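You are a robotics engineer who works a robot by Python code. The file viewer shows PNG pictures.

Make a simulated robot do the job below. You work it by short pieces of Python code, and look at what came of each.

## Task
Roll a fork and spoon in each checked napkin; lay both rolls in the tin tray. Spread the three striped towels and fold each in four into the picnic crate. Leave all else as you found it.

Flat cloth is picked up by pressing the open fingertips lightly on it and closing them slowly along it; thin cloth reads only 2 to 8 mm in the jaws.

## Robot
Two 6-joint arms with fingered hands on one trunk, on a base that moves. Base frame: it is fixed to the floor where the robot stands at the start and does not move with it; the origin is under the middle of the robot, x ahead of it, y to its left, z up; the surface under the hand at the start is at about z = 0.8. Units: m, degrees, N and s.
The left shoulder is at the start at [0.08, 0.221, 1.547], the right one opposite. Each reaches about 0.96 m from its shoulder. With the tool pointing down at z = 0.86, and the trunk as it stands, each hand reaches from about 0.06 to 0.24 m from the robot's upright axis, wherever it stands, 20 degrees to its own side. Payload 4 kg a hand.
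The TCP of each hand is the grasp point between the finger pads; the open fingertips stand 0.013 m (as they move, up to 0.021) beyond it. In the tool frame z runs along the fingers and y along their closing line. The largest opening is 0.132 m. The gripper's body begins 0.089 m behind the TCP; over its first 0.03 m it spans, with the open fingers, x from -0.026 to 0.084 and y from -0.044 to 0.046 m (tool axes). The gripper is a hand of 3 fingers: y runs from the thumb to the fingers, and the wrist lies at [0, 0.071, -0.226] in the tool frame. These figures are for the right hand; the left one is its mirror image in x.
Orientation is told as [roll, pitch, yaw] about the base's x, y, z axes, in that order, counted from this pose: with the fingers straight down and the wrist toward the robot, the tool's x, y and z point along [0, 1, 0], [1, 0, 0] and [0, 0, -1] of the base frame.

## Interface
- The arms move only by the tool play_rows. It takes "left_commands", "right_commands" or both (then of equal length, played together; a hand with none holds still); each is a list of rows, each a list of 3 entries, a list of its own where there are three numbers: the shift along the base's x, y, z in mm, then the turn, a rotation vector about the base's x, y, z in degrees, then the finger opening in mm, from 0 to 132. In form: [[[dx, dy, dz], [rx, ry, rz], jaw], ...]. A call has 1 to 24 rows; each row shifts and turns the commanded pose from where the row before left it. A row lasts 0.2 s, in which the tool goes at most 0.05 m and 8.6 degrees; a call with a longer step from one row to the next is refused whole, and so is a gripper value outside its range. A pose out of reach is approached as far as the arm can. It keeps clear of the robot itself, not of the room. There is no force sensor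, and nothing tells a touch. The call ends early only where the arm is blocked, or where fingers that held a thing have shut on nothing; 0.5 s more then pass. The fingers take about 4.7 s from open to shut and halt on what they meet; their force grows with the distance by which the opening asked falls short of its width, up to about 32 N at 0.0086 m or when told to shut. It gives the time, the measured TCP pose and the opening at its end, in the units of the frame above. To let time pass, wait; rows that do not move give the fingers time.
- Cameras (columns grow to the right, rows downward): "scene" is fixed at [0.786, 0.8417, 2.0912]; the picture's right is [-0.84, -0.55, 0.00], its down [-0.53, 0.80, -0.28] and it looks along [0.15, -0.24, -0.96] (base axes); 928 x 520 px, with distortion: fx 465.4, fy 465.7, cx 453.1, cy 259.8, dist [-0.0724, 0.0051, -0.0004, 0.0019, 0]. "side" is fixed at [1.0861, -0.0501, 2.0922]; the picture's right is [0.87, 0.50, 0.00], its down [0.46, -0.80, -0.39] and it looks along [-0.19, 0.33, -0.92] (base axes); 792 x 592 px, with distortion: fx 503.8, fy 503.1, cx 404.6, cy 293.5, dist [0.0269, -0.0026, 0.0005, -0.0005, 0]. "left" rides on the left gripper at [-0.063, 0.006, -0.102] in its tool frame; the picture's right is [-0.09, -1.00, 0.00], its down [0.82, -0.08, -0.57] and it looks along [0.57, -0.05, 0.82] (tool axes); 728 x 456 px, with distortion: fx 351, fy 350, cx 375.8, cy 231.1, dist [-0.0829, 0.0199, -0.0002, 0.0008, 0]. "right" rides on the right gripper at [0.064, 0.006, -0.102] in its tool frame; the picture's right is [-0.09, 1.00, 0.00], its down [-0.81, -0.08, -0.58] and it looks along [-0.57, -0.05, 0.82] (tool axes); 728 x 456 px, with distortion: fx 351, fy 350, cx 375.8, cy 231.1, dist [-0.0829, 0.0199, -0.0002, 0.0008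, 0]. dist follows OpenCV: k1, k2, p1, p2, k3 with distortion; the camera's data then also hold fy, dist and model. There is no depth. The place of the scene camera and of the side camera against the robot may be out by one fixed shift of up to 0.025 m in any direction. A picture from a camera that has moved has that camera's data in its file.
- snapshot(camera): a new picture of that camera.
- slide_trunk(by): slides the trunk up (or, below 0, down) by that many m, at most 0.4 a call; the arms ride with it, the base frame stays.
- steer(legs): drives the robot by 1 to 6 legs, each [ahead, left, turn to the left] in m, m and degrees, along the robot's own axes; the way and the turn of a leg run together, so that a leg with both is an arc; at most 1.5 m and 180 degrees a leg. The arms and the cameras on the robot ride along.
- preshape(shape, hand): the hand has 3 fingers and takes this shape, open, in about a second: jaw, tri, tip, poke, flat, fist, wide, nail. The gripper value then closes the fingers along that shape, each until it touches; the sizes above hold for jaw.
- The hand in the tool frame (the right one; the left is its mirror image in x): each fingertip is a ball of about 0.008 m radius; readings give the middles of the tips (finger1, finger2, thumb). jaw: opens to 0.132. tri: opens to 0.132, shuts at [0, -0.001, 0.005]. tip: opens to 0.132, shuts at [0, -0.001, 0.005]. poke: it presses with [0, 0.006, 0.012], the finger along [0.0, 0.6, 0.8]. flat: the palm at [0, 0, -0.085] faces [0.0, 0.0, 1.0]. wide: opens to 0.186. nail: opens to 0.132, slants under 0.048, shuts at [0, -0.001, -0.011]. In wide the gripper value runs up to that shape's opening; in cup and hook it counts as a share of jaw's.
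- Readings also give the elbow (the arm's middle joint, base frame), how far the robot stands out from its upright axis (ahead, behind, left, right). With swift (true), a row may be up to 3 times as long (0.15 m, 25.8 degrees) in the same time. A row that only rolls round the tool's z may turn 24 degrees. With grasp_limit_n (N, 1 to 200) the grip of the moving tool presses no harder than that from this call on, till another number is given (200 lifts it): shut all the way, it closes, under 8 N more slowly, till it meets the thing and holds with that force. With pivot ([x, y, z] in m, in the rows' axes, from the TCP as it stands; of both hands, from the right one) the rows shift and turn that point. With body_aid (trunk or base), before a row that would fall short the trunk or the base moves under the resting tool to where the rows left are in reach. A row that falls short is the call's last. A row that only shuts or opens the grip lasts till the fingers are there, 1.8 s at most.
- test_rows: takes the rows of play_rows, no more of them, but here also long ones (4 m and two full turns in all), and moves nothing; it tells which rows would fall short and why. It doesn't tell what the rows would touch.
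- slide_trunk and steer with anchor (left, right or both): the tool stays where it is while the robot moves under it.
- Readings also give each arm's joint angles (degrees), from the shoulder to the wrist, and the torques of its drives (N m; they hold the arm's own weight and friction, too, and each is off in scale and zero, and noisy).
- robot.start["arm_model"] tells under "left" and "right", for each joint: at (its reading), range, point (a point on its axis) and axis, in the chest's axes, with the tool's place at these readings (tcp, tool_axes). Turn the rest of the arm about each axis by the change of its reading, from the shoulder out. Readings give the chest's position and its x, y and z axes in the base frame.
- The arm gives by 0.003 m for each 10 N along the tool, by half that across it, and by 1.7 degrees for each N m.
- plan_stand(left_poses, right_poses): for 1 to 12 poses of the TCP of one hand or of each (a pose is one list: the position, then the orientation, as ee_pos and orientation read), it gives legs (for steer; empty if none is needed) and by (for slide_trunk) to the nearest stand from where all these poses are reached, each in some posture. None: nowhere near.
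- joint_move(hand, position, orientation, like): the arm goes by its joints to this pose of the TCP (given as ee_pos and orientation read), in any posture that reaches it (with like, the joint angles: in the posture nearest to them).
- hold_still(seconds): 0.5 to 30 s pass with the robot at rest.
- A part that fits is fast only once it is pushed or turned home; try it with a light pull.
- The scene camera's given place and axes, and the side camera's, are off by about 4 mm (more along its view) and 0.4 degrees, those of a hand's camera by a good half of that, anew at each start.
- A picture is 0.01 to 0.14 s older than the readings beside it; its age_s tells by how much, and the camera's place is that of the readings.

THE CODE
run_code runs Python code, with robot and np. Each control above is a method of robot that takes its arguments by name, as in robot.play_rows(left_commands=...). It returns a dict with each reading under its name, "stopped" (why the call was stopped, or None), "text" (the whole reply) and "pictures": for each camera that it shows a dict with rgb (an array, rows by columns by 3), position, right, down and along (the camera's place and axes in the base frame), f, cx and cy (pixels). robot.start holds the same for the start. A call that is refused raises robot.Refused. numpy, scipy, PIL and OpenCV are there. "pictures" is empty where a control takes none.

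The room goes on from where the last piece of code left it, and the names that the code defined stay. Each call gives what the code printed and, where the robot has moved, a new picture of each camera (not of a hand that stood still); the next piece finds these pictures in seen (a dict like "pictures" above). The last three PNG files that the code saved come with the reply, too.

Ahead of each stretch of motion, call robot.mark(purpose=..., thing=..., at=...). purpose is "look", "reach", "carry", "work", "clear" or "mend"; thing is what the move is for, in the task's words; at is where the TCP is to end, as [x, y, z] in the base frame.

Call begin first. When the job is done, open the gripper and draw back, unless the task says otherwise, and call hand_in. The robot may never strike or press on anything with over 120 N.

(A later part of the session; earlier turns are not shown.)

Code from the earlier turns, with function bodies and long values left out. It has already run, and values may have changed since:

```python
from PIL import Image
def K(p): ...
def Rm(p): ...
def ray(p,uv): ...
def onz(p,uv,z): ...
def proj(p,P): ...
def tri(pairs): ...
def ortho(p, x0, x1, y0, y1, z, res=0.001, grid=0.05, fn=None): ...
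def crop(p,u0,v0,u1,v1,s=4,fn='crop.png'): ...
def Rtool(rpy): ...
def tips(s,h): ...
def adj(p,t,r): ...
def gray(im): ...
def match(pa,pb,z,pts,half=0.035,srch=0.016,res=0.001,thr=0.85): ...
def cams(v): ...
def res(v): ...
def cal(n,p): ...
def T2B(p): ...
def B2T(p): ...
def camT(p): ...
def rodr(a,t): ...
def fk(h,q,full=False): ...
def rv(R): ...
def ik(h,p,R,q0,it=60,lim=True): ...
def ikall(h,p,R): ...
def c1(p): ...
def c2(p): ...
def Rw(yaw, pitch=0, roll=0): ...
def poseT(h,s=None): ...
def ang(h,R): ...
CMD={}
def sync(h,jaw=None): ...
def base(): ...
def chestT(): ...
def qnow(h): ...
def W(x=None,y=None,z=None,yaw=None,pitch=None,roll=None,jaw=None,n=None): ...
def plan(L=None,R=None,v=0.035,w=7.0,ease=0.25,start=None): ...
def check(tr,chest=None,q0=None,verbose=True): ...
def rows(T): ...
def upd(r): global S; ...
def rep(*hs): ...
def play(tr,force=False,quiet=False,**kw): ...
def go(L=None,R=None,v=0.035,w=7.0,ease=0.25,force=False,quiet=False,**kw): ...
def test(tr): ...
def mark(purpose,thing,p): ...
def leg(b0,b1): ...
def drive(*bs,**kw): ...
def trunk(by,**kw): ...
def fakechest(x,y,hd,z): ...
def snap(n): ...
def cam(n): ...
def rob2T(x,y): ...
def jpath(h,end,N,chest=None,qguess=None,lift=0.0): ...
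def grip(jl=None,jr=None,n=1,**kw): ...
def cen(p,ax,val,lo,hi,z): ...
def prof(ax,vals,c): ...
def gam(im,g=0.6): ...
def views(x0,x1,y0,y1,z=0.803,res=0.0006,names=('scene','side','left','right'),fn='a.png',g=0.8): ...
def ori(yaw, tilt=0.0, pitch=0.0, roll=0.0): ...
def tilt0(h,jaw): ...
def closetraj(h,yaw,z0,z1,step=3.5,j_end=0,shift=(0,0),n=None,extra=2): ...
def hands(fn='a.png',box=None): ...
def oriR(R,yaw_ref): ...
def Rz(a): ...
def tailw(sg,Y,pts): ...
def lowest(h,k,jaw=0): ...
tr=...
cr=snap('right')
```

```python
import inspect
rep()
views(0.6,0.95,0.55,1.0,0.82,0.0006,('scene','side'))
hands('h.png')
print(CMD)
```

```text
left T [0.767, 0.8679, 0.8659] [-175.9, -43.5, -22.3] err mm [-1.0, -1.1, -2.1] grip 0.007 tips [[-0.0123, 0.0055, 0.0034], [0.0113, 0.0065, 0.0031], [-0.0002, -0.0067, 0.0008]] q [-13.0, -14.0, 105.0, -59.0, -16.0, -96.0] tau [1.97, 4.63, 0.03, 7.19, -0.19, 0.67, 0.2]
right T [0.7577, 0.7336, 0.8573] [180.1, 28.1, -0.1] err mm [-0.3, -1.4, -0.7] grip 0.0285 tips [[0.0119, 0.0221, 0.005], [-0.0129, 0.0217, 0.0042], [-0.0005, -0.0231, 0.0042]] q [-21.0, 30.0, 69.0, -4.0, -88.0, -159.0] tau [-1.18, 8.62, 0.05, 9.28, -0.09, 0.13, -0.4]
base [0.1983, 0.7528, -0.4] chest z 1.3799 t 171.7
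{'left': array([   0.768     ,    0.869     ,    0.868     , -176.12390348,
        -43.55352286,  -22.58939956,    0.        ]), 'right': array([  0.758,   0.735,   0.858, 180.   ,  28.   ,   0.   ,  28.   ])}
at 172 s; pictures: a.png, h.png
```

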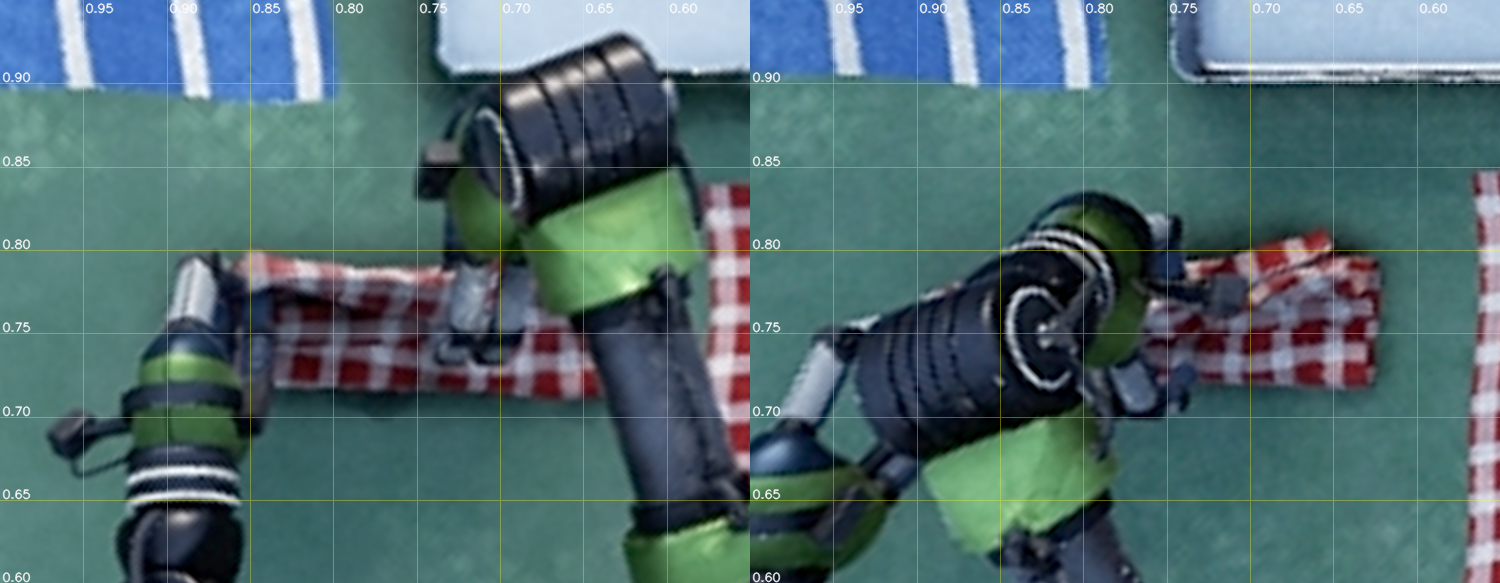

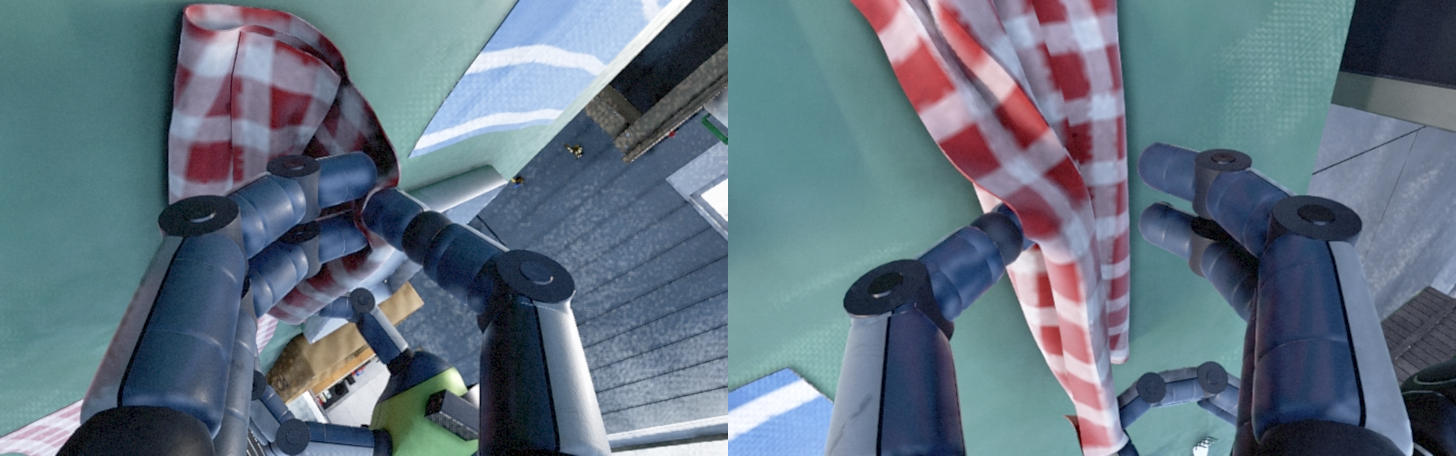

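```python
mark('work','checked napkin (tail of the roll)',(0.768,0.730,0.852))
go(R=[W(0.759,0.733,0.8575,180,28,0,20,n=1),W(0.761,0.732,0.8565,180,28,0,14,n=1),W(0.763,0.731,0.855,180,28,0,8,n=1),W(0.766,0.730,0.8535,180,28,0,2,n=1),W(0.768,0.730,0.852,180,28,0,0,n=1),W(jaw=0,n=2)],ease=0,grasp_limit_n=13)
hands('h.png')
views(0.6,0.95,0.55,1.0,0.82,0.0006,('scene','side'))
```

```text
right 7 rows err 0.0001 margin [86.0, 92.0, 62.0, 160.0, 28.0, 12.0] maxstep 1.0 end [-21.0, 32.0, 64.0, -4.0, -85.0, -160.0]
at 176 s; pictures: scene, right, side, h.png, a.png
```

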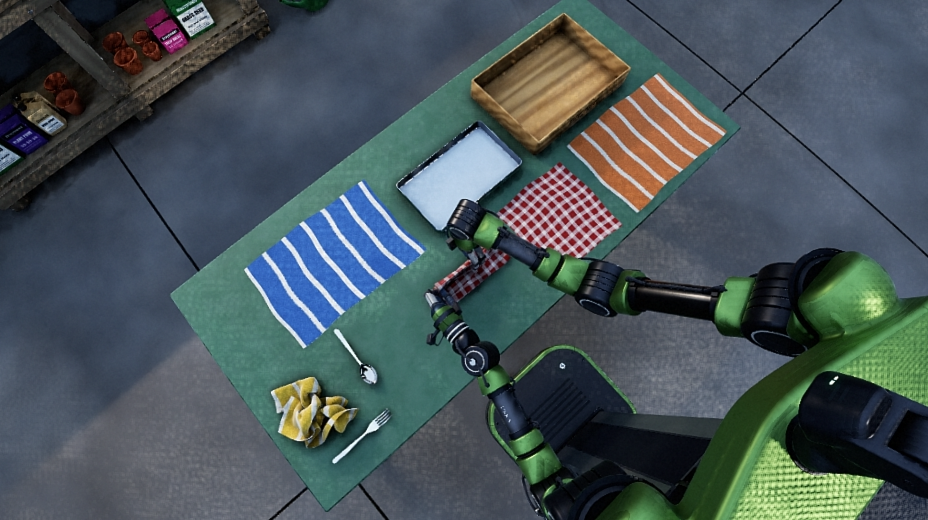

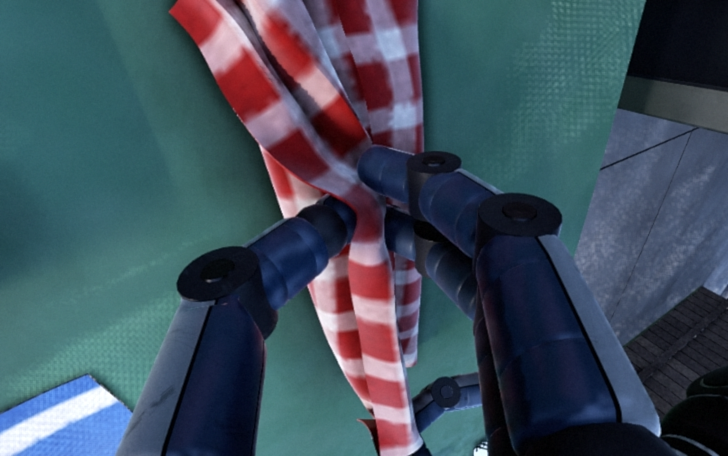

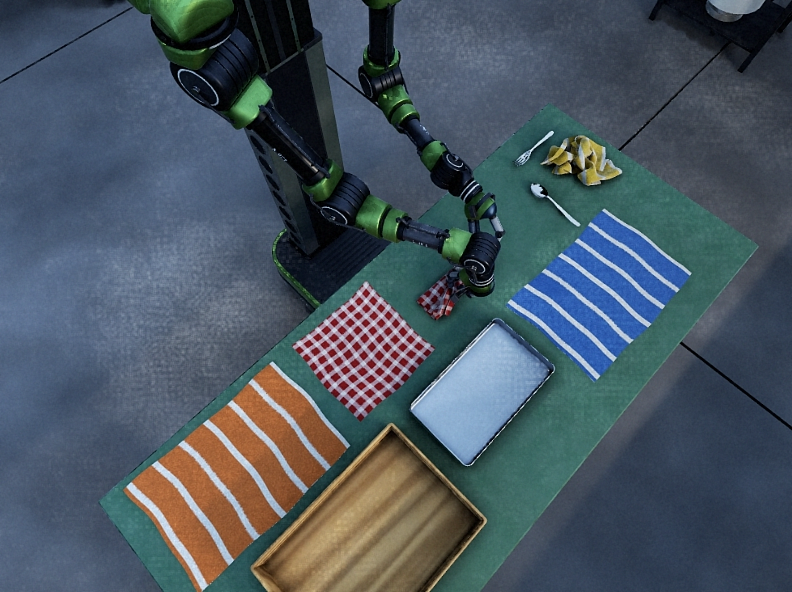

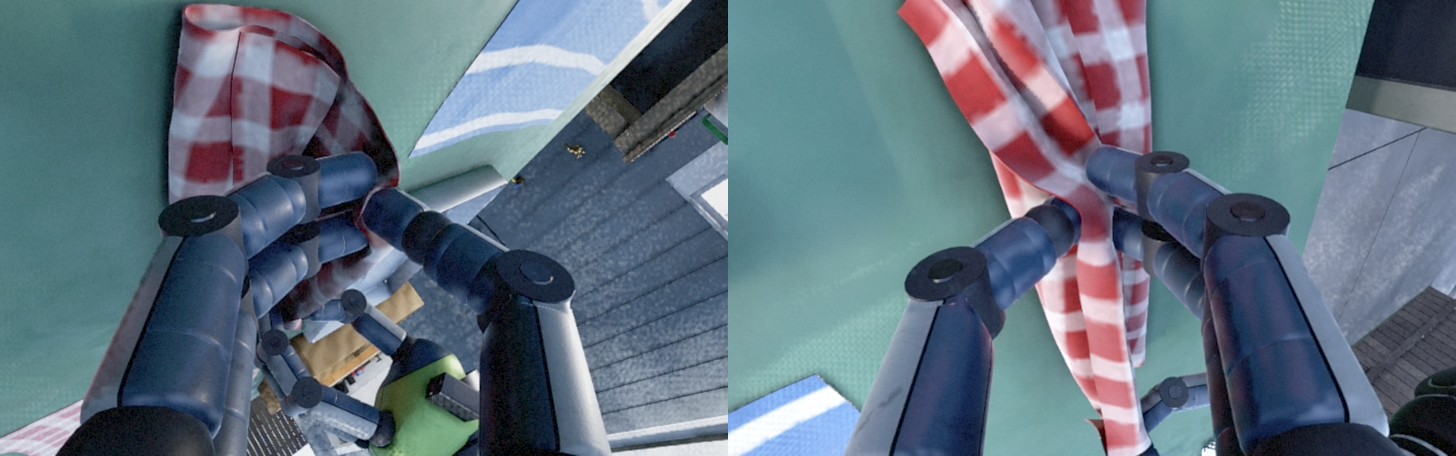

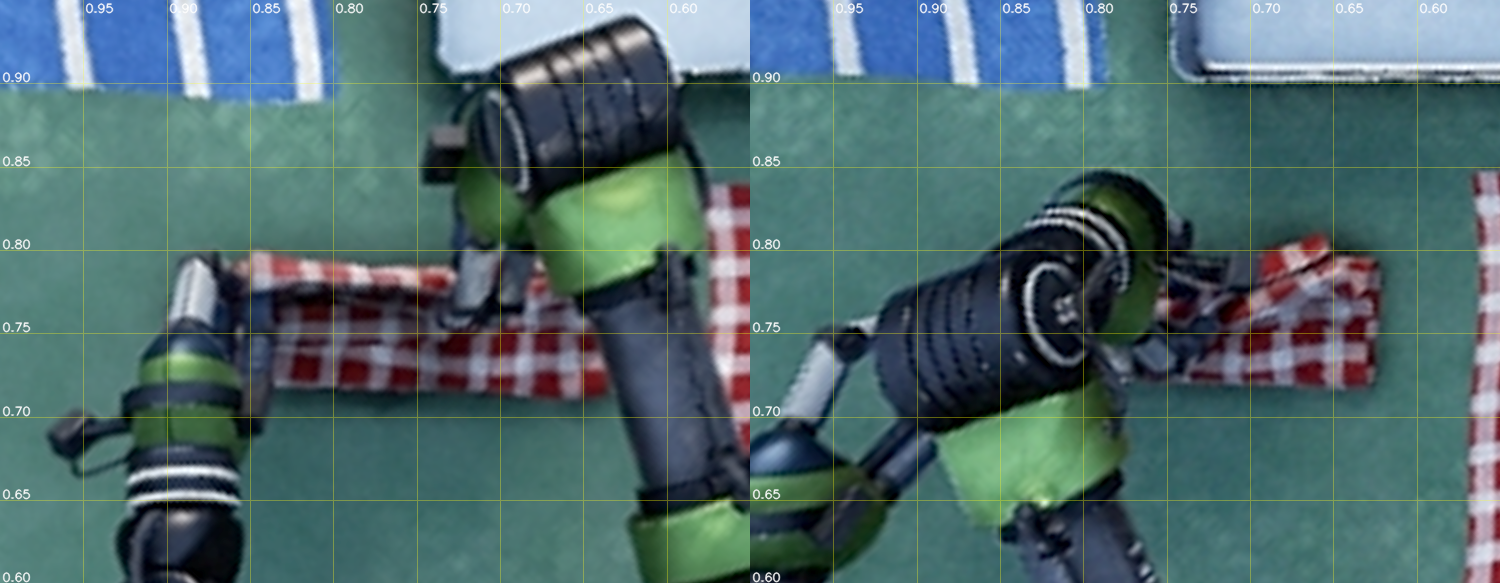

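```python
rep()
L=[W(0.752,0.870,0.864,None,None,None,0),W(0.735,0.870,0.856,None,None,None,0)]
R=[W(0.758,0.728,0.860,180,5,0,0),W(0.742,0.728,0.860,180,-20,0,0),W(0.722,0.730,0.850,180,-40,0,0)]
tr=plan(L,R)
print({h:len(tr[h]) for h in tr})
check(tr)
p=snap('right')
hands('h.png',(200,0,520,330))
```

```text
left T [0.7671, 0.8679, 0.8658] [-175.9, -43.5, -22.3] err mm [-0.9, -1.1, -2.2] grip 0.007 tips [[-0.0123, 0.0055, 0.0034], [0.0113, 0.0065, 0.0031], [-0.0002, -0.0067, 0.0008]] q [-13.0, -14.0, 105.0, -59.0, -16.0, -96.0] tau [1.87, 4.67, -0.22, 7.0, -0.17, 0.6, 0.2]
right T [0.768, 0.7289, 0.8511] [180.1, 28.1, -0.1] err mm [0.0, -1.1, -0.9] grip 0.0 tips [[0.0125, 0.0046, 0.007], [-0.0122, 0.005, 0.0066], [-0.0003, -0.0073, 0.0058]] q [-20.0, 31.0, 66.0, -4.0, -86.0, -160.0] tau [0.22, 10.16, 0.78, 8.97, -0.14, 0.26, -0.31]
base [0.1983, 0.7528, -0.4] chest z 1.3799 t 173.7
Traceback (most recent call last):
  File "code69", line 4, in <module>
    tr=plan(L,R)
  File "code9", line 45, in plan
    tr={h:PchipInterpolator(t,P,axis=0)(tt) for h,P in pts.items()}
          ~~~~~~~~~~~~~~~~~^^^^^^^^^^^^
ValueError: The length of `y` along `axis`=0 doesn't match the length of `x`
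at 176 s; pictures: none, as the robot has not moved
```

```python
L=[W(0.760,0.870,0.866,None,None,None,0),W(0.748,0.870,0.863,None,None,None,0),W(0.735,0.870,0.856,None,None,None,0)]
R=[W(0.758,0.728,0.860,180,5,0,0),W(0.742,0.728,0.860,180,-20,0,0),W(0.724,0.730,0.851,180,-40,0,0)]
tr=plan(L,R)
print({h:len(tr[h]) for h in tr})
check(tr)
hands('h.png',(200,0,520,330))
```

```text
{'left': 13, 'right': 13}
left 12 rows err 0.0001 margin [93.0, 48.0, 41.0, 96.0, 100.0, 74.0] maxstep 2.0 end [-14.0, -18.0, 106.0, -68.0, -15.0, -85.0]
right 12 rows err 0.0001 margin [69.0, 57.0, 43.0, 92.0, 30.0, 12.0] maxstep 14.0 end [-38.0, -9.0, 101.0, -72.0, -40.0, -106.0]
arm gap (axes) 0.139
at 176 s; pictures: none, as the robot has not moved
```

```python
mark('work','checked napkin (roll the tail over)',(0.724,0.730,0.851))
play(tr)
rep()
hands('h.png')
views(0.6,0.95,0.55,1.0,0.82,0.0006,('scene','side'))
```

```text
left 12 rows err 0.0001 margin [93.0, 48.0, 41.0, 96.0, 100.0, 74.0] maxstep 2.0 end [-14.0, -18.0, 106.0, -68.0, -15.0, -85.0]
right 12 rows err 0.0001 margin [69.0, 57.0, 43.0, 92.0, 30.0, 12.0] maxstep 14.0 end [-38.0, -9.0, 101.0, -72.0, -40.0, -106.0]
arm gap (axes) 0.139
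left T [0.7345, 0.869, 0.8543] [-175.9, -43.5, -22.3] err mm [-0.5, -1.0, -1.7] grip 0.007 tips [[-0.0123, 0.0055, 0.0034], [0.0113, 0.0065, 0.0031], [-0.0002, -0.0067, 0.0008]] q [-14.0, -18.0, 106.0, -70.0, -16.0, -84.0] tau [1.54, 2.75, -0.03, 7.2, -0.07, 0.35, 0.04]
right T [0.7236, 0.729, 0.8504] [179.9, -39.9, -0.1] err mm [-0.4, -1.0, -0.6] grip 0.0 tips [[0.0112, 0.0038, 0.0072], [-0.012, 0.0048, 0.0048], [0.0, -0.0025, 0.0041]] q [-39.0, -9.0, 102.0, -72.0, -40.0, -106.0] tau [-0.52, 0.09, 1.33, 9.1, -0.42, 0.33, -0.47]
base [0.1983, 0.7528, -0.4] chest z 1.3799 t 178.6
at 180 s; pictures: scene, right, left, side, h.png, a.png
```

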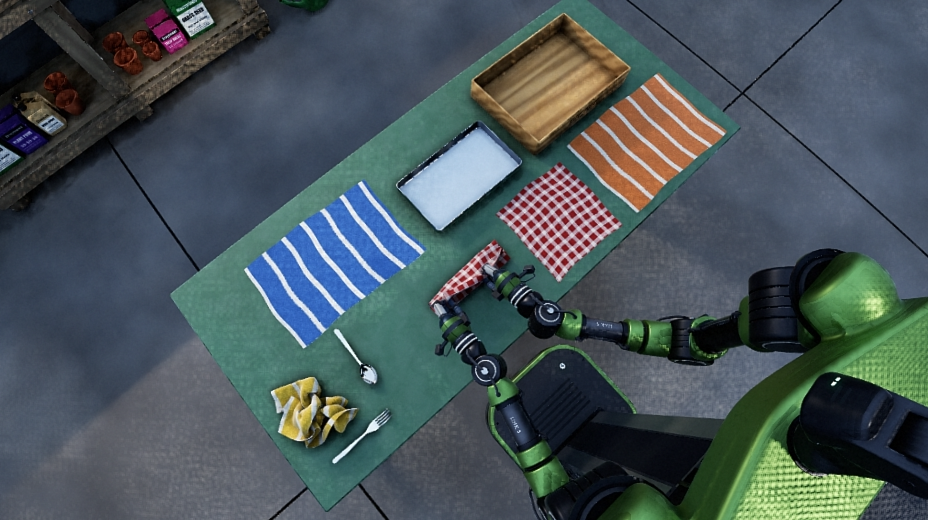

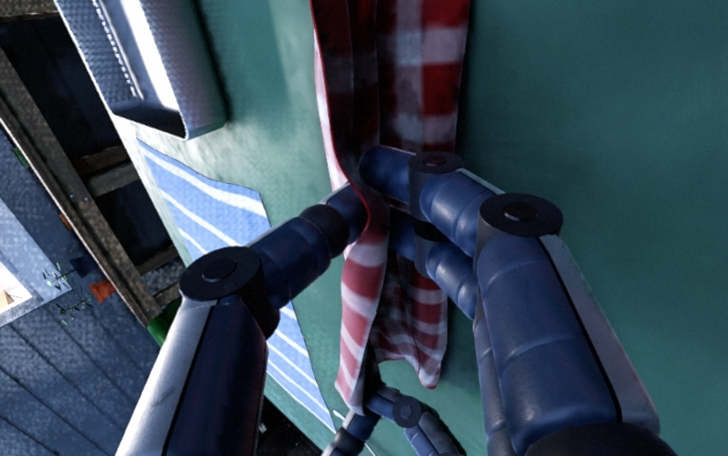

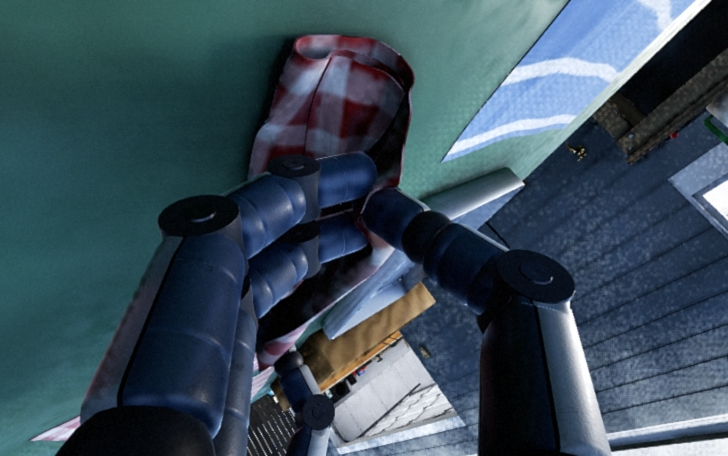

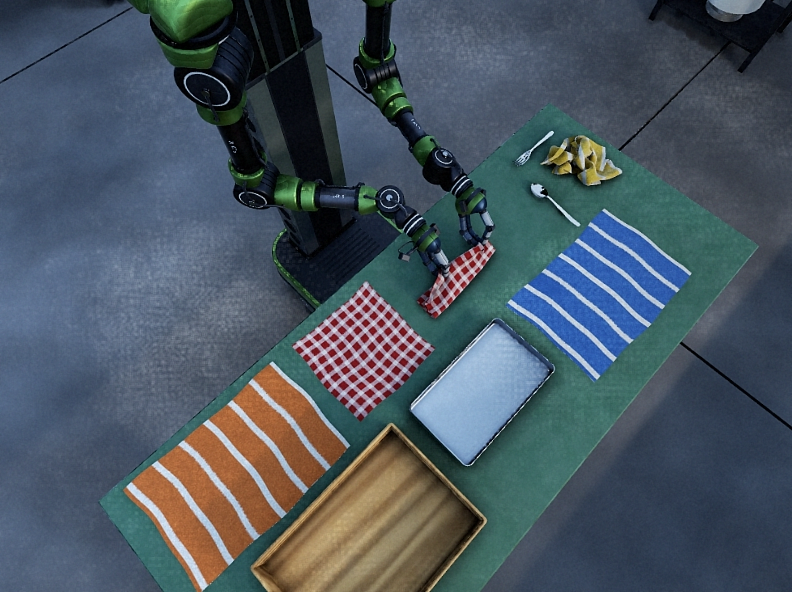

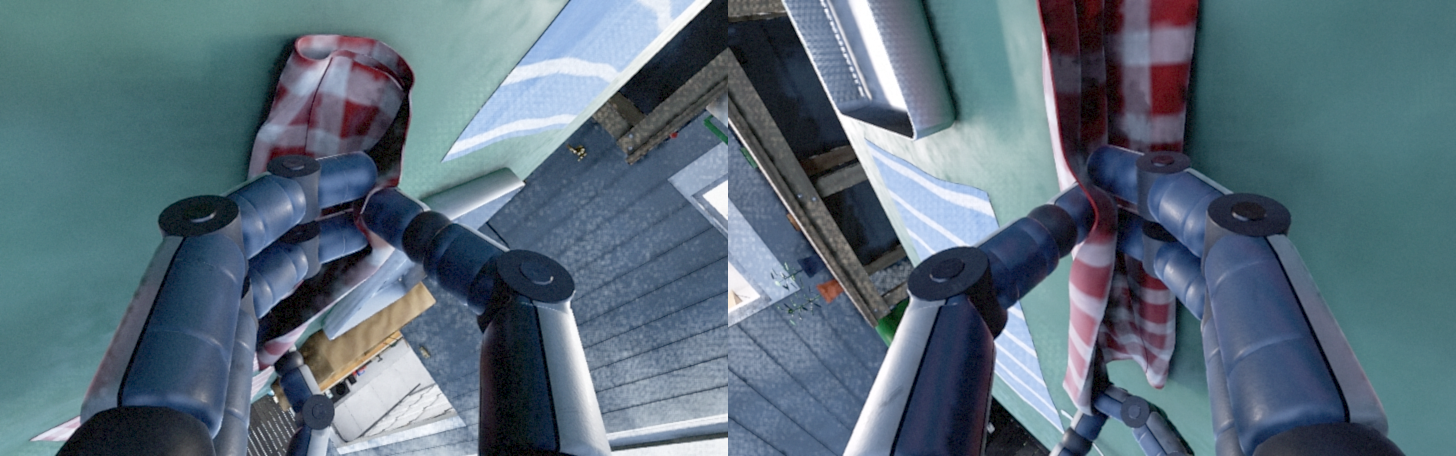

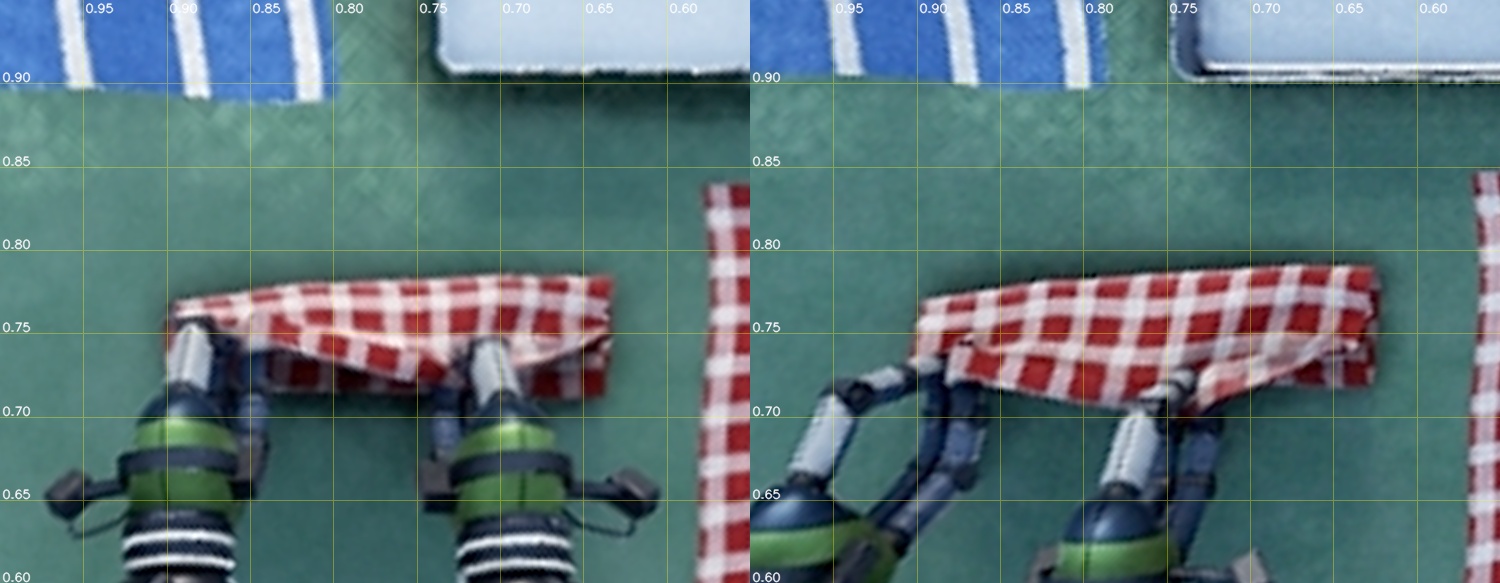

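```python
import cv2
from PIL import Image
a=ortho(snap('scene'),0.67,0.83,0.60,0.93,0.825,0.0003)
b=ortho(snap('side'),0.67,0.83,0.60,0.93,0.825,0.0003)
print(type(a),getattr(a,'shape',None))
Image.fromarray(np.vstack([np.asarray(a),np.asarray(b)])).save('a.png')
```

```text
<class 'numpy.ndarray'> (533, 1100, 3)
at 180 s; pictures: a.png
```

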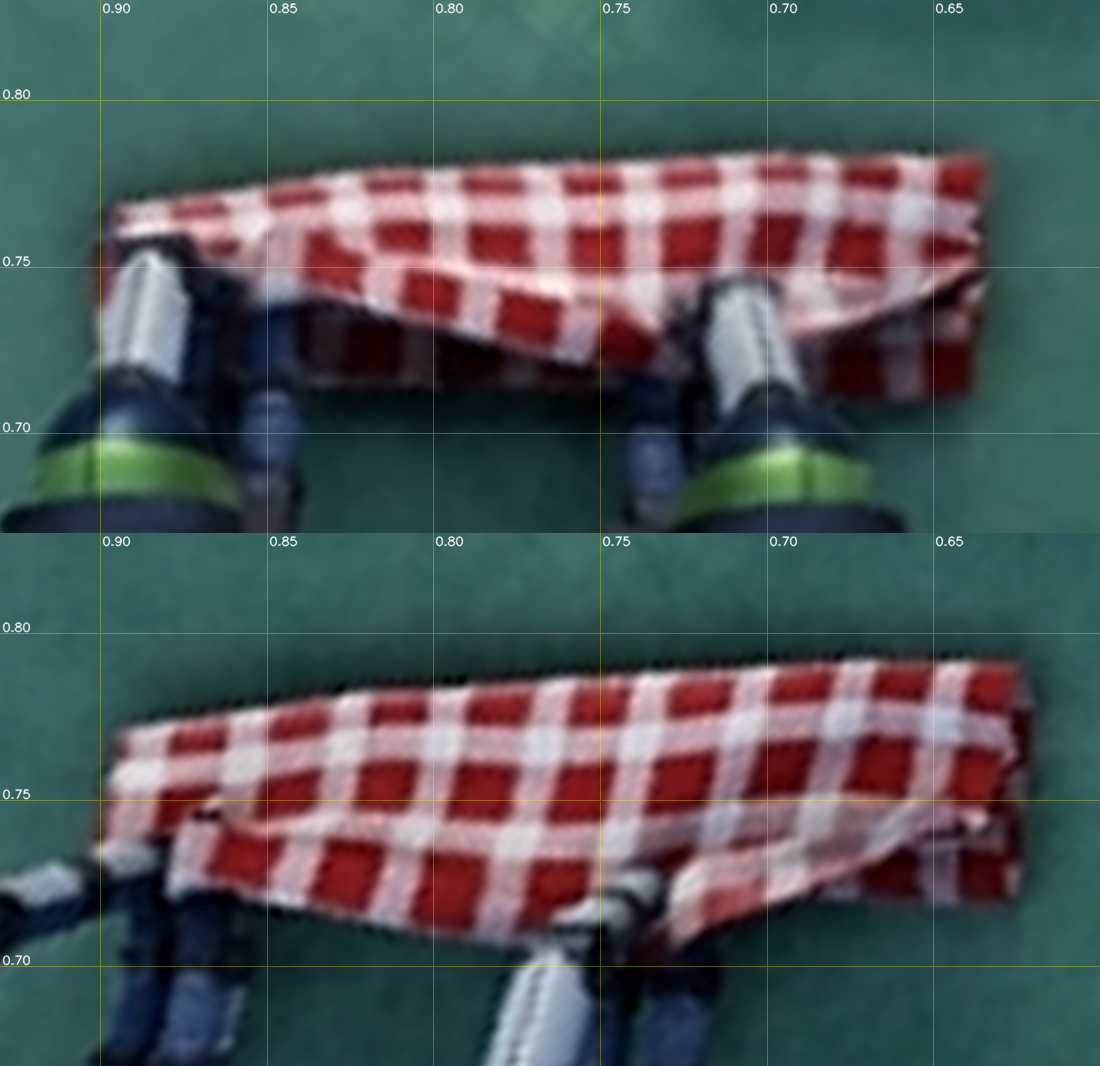

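```python
for h,k in (('right',[0.706,0.728,0.830,180,-40,0,18]),('left',[0.722,0.869,0.842,*CMD['left'][3:6],18])):
    print(h,lowest(h,np.array(k),18))
mark('work','checked napkin (lay the tail down)',(0.706,0.728,0.830))
go(L=[W(0.728,0.870,0.850,jaw=0),W(0.723,0.870,0.843,jaw=0)],R=[W(0.713,0.728,0.842,180,-42,0,0),W(0.706,0.726,0.831,180,-42,0,0)],v=0.015)
hands('h.png')
a=ortho(snap('scene'),0.67,0.83,0.60,0.93,0.825,0.0003)
b=ortho(snap('side'),0.67,0.83,0.60,0.93,0.825,0.0003)
Image.fromarray(np.vstack([np.asarray(a),np.asarray(b)])).save('a.png')
rep()
```

```text
right [-4.973 -4.973  6.609 -2.658 -2.658  4.345  0.866  0.886  0.902]
left [-4.649 -4.659  6.315 -2.459 -2.469  4.168  0.868  0.858  0.895]
left 3 rows err 0.0000 margin [93.0, 47.0, 41.0, 86.0, 100.0, 86.0] maxstep 4.0 end [-14.0, -19.0, 105.0, -78.0, -15.0, -75.0]
right 3 rows err 0.0000 margin [67.0, 55.0, 46.0, 83.0, 75.0, 66.0] maxstep 5.0 end [-40.0, -11.0, 99.0, -81.0, -40.0, -95.0]
arm gap (axes) 0.141
left T [0.7223, 0.8683, 0.8421] [-175.9, -43.5, -22.3] err mm [-0.7, -1.7, -0.9] grip 0.007 tips [[-0.0123, 0.0055, 0.0034], [0.0113, 0.0065, 0.0031], [-0.0002, -0.0067, 0.0008]] q [-15.0, -20.0, 105.0, -79.0, -16.0, -74.0] tau [2.3, 2.41, 0.13, 6.94, -0.39, -0.17, 0.15]
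right T [0.7056, 0.7258, 0.8307] [179.9, -42.0, 0.1] err mm [-0.4, -0.2, -0.3] grip 0.0 tips [[0.0112, 0.0038, 0.0072], [-0.012, 0.0048, 0.0048], [0.0, -0.0025, 0.0041]] q [-41.0, -12.0, 99.0, -81.0, -40.0, -95.0] tau [0.4, -1.25, 1.55, 9.04, -0.61, -0.18, -0.66]
base [0.1983, 0.7528, -0.4] chest z 1.3799 t 181.1
at 184 s; pictures: scene, right, left, side, h.png, a.png
```

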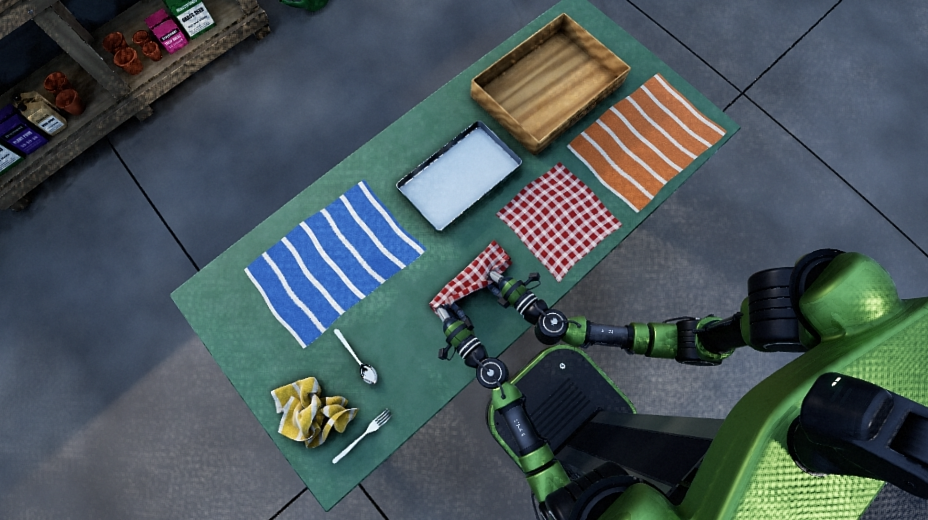

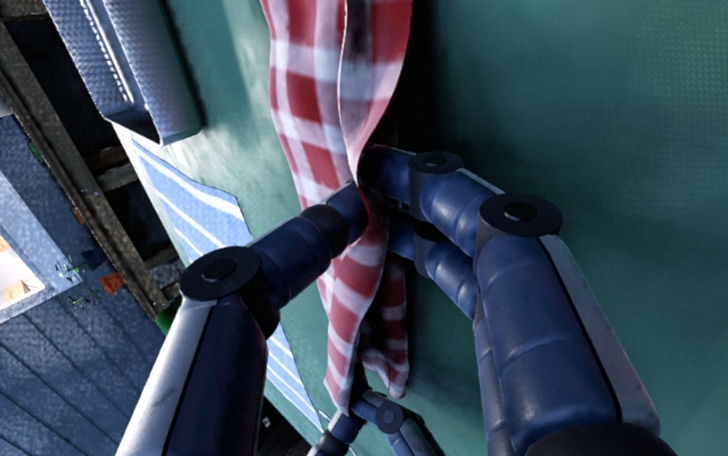

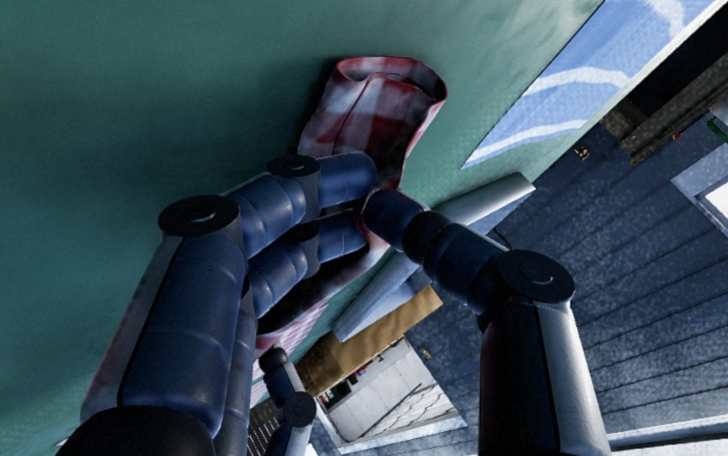

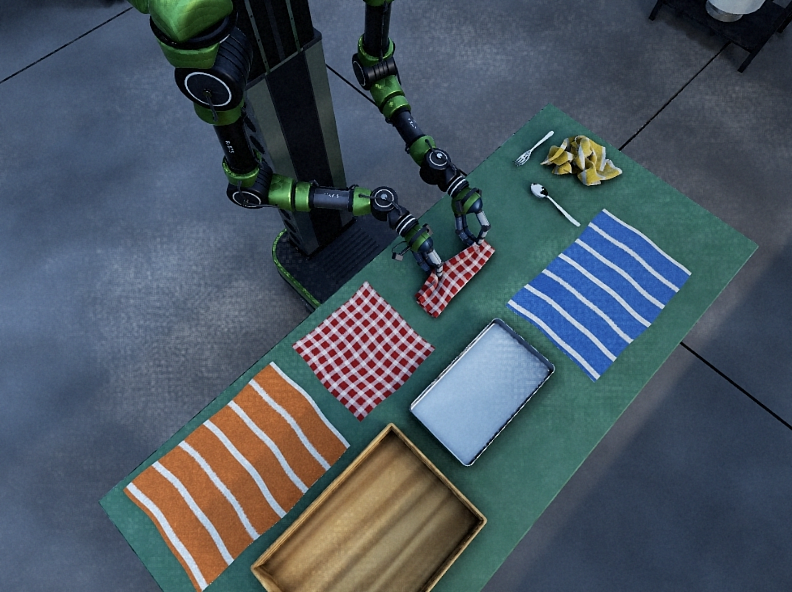

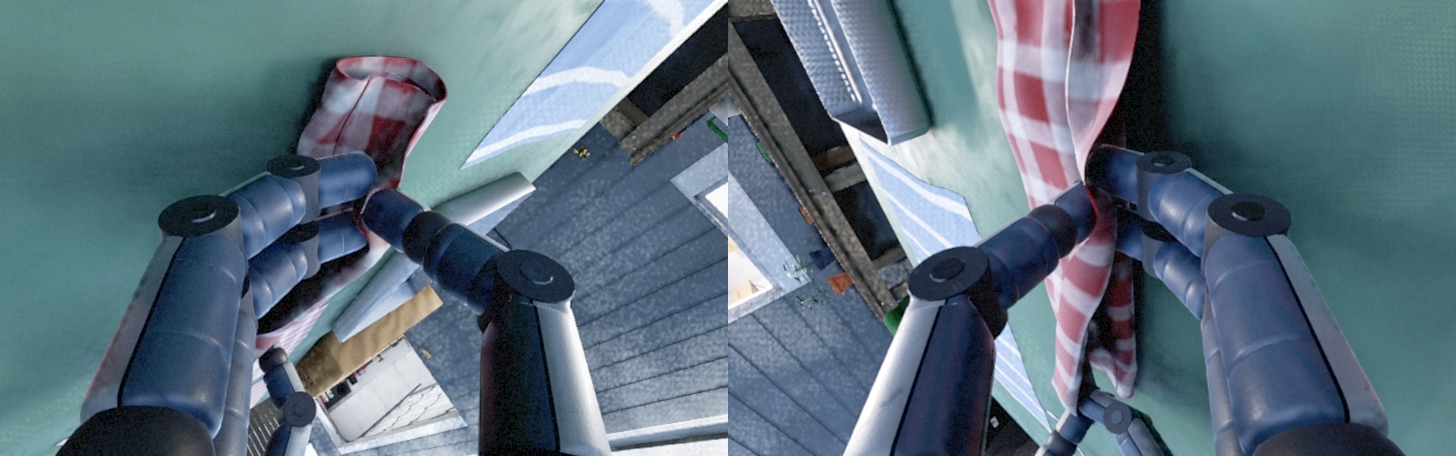

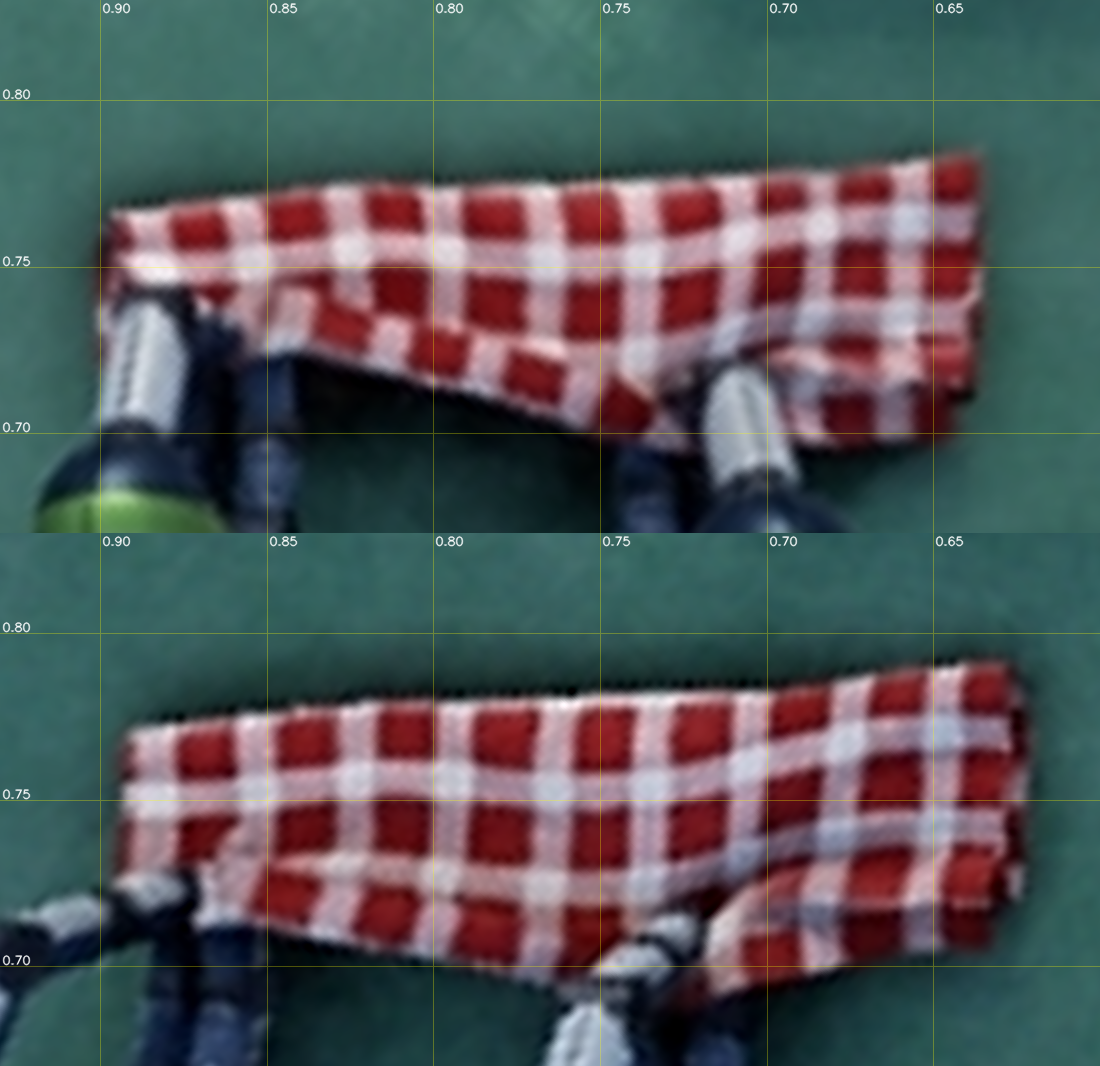

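```python
mark('clear','checked napkin roll',(0.665,0.720,0.850))
go(L=[W(0.722,0.870,0.844,jaw=24,n=3),W(jaw=24,n=1),W(0.700,0.868,0.840,jaw=24,n=2),W(0.675,0.866,0.842,jaw=30,n=2),W(0.660,0.862,0.868,jaw=40,n=2)],
   R=[W(0.706,0.726,0.833,180,-42,0,20,n=3),W(jaw=20,n=1),W(0.686,0.724,0.833,180,-42,0,20,n=2),W(0.665,0.720,0.838,180,-42,0,28,n=2),W(0.655,0.712,0.868,180,-38,0,40,n=2)],ease=0)
hands('h.png')
def two(x0,x1,y0,y1,z=0.82,res=0.0003,fn='a.png',vert=True):
    a=ortho(snap('scene'),x0,x1,y0,y1,z,res); b=ortho(snap('side'),x0,x1,y0,y1,z,res)
    Image.fromarray((np.vstack if vert else np.hstack)([np.asarray(a),np.asarray(b)])).save(fn)
two(0.67,0.83,0.60,0.93)
rep()
```

```text
left 10 rows err 0.0000 margin [86.0, 38.0, 32.0, 77.0, 94.0, 96.0] maxstep 6.0 end [-21.0, -28.0, 115.0, -79.0, -21.0, -74.0]
right 10 rows err 0.0000 margin [62.0, 48.0, 34.0, 83.0, 69.0, 63.0] maxstep 9.0 end [-44.0, -18.0, 113.0, -68.0, -46.0, -109.0]
arm gap (axes) 0.145
left T [0.6585, 0.8611, 0.8666] [-175.8, -43.5, -22.2] err mm [-1.5, -0.9, -1.4] grip 0.0402 tips [[-0.0118, 0.0282, 0.0054], [0.012, 0.0277, 0.0057], [-0.0004, -0.0289, 0.0041]] q [-22.0, -29.0, 116.0, -80.0, -23.0, -73.0] tau [1.67, -0.35, 0.84, 6.69, -0.14, 0.34, 0.07]
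right T [0.6542, 0.7114, 0.8675] [180.5, -38.2, 0.3] err mm [-0.8, -0.6, -0.5] grip 0.0398 tips [[0.0121, 0.0278, 0.005], [-0.0125, 0.0276, 0.0045], [-0.0003, -0.0283, 0.004]] q [-44.0, -19.0, 113.0, -69.0, -46.0, -108.0] tau [-0.88, -2.79, 1.1, 10.66, -0.51, 0.42, -0.4]
base [0.1983, 0.7528, -0.4] chest z 1.3799 t 187.9
at 188 s; pictures: scene, right, left, side, h.png, a.png
```

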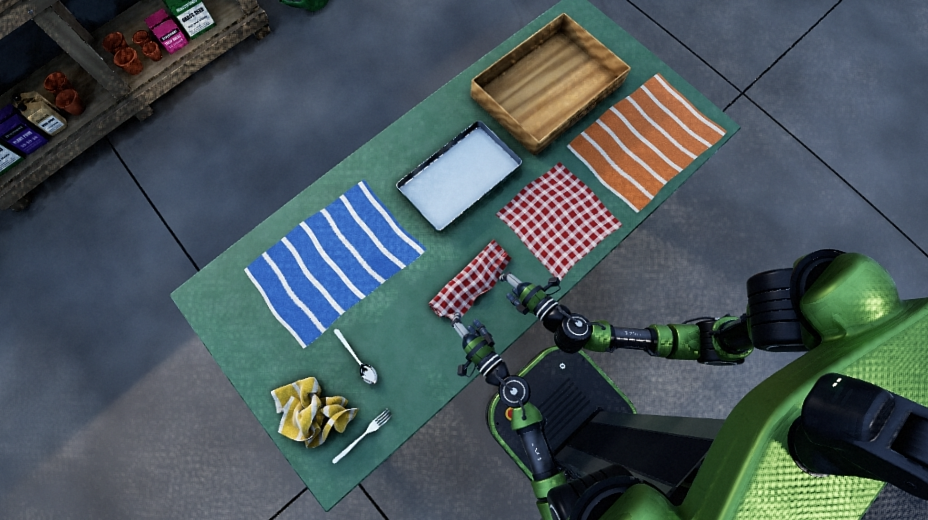

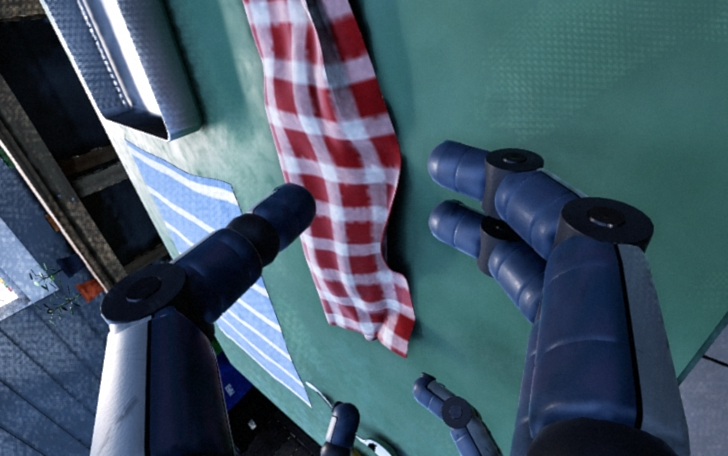

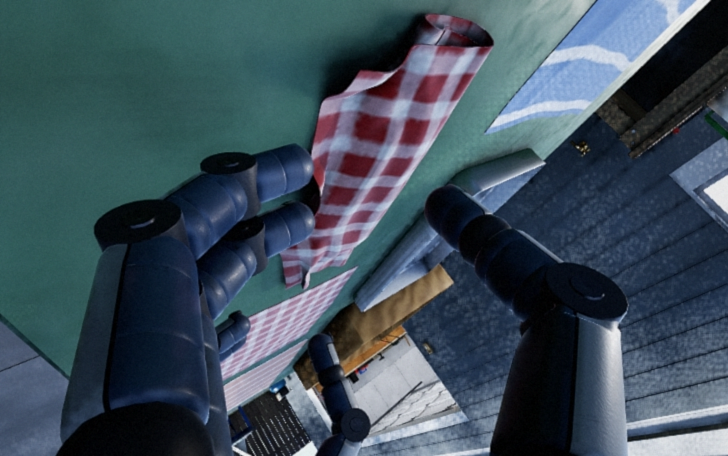

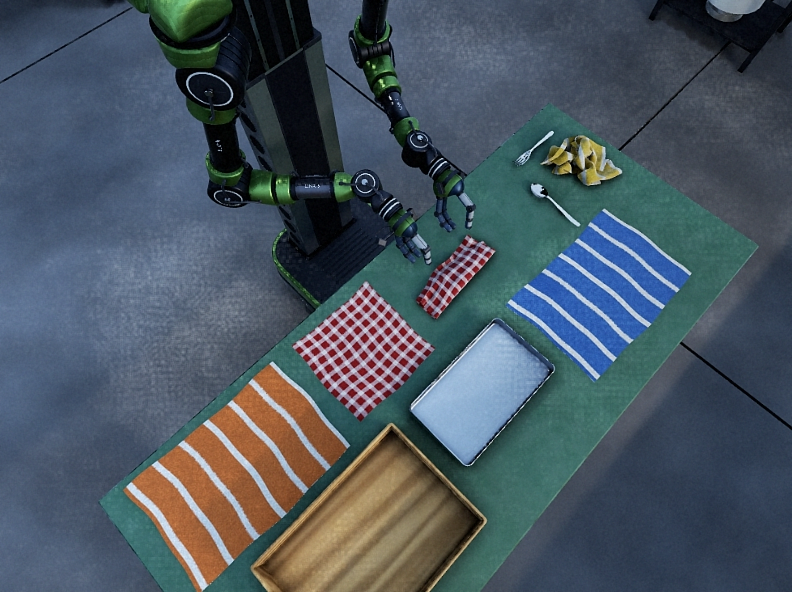

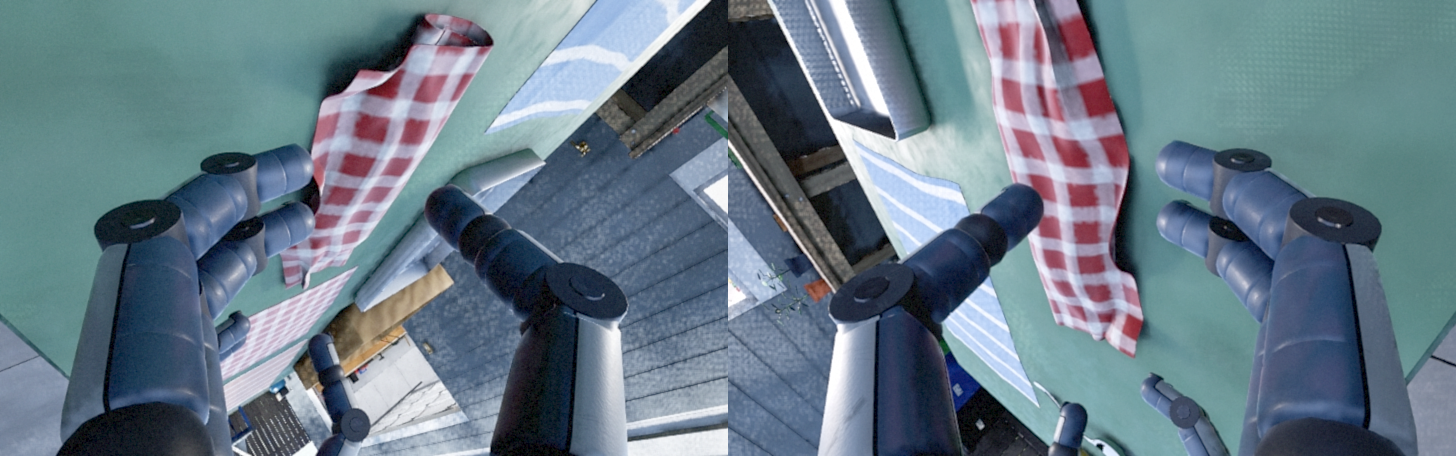

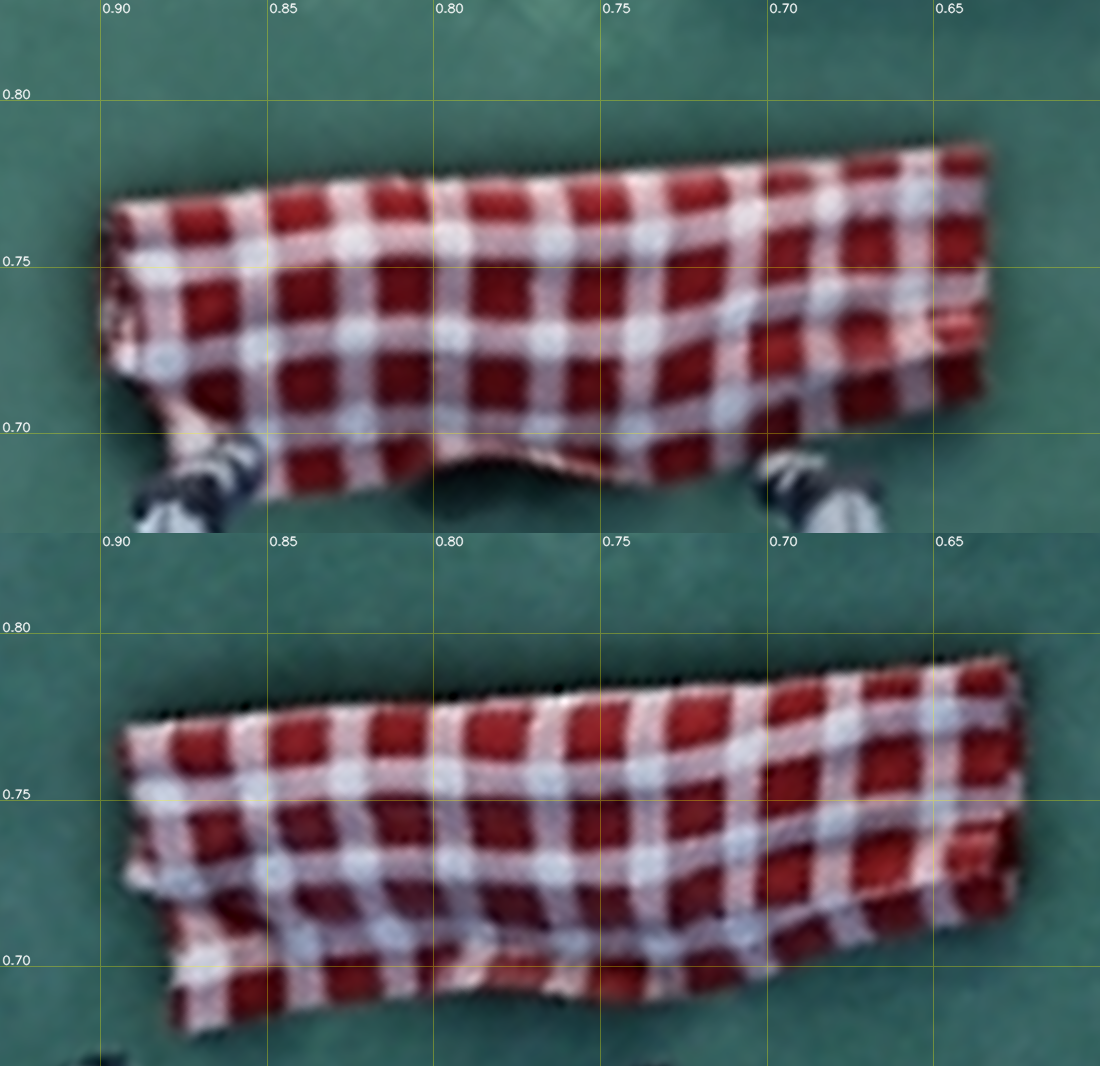

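```python
L=[W(0.645,0.92,0.91,-176,-28,-12,50),W(0.63,0.98,0.94,-165,-10,0,50),W(),W(),W(),W(),W(),W()]
R=[W(0.705,0.735,0.885,182,-18,0,60),W(0.746,0.758,0.865,183,0,0,68),W(0.748,0.760,0.8185,183,0,0,68),
   W(0.738,0.76,0.8185,183,0,0,0),W(0.745,0.75,0.90,182,-5,0,0),W(0.92,0.60,0.91,180,-18,0,0),W(1.0,0.565,0.87,180,-22,0,0),W(0.965,0.565,0.825,180,-25,0,0)]
tr=plan(L,R)
check(tr)
views(0.88,1.13,0.38,0.76,0.803,0.0005,('scene','side'))
```

```text
left 26 rows err 0.0000 margin [86.0, 37.0, 11.0, 86.0, 43.0, 8.0] maxstep 28.0 end [-2.0, -15.0, 136.0, -12.0, -72.0, -163.0]
right 26 rows err 0.0065 margin [63.0, 48.0, 33.0, 96.0, 43.0, 0.0] maxstep 11.0 end [-4.0, 26.0, 60.0, -9.0, -21.0, -170.0]
arm gap (axes) 0.150
at 188 s; pictures: a.png
```

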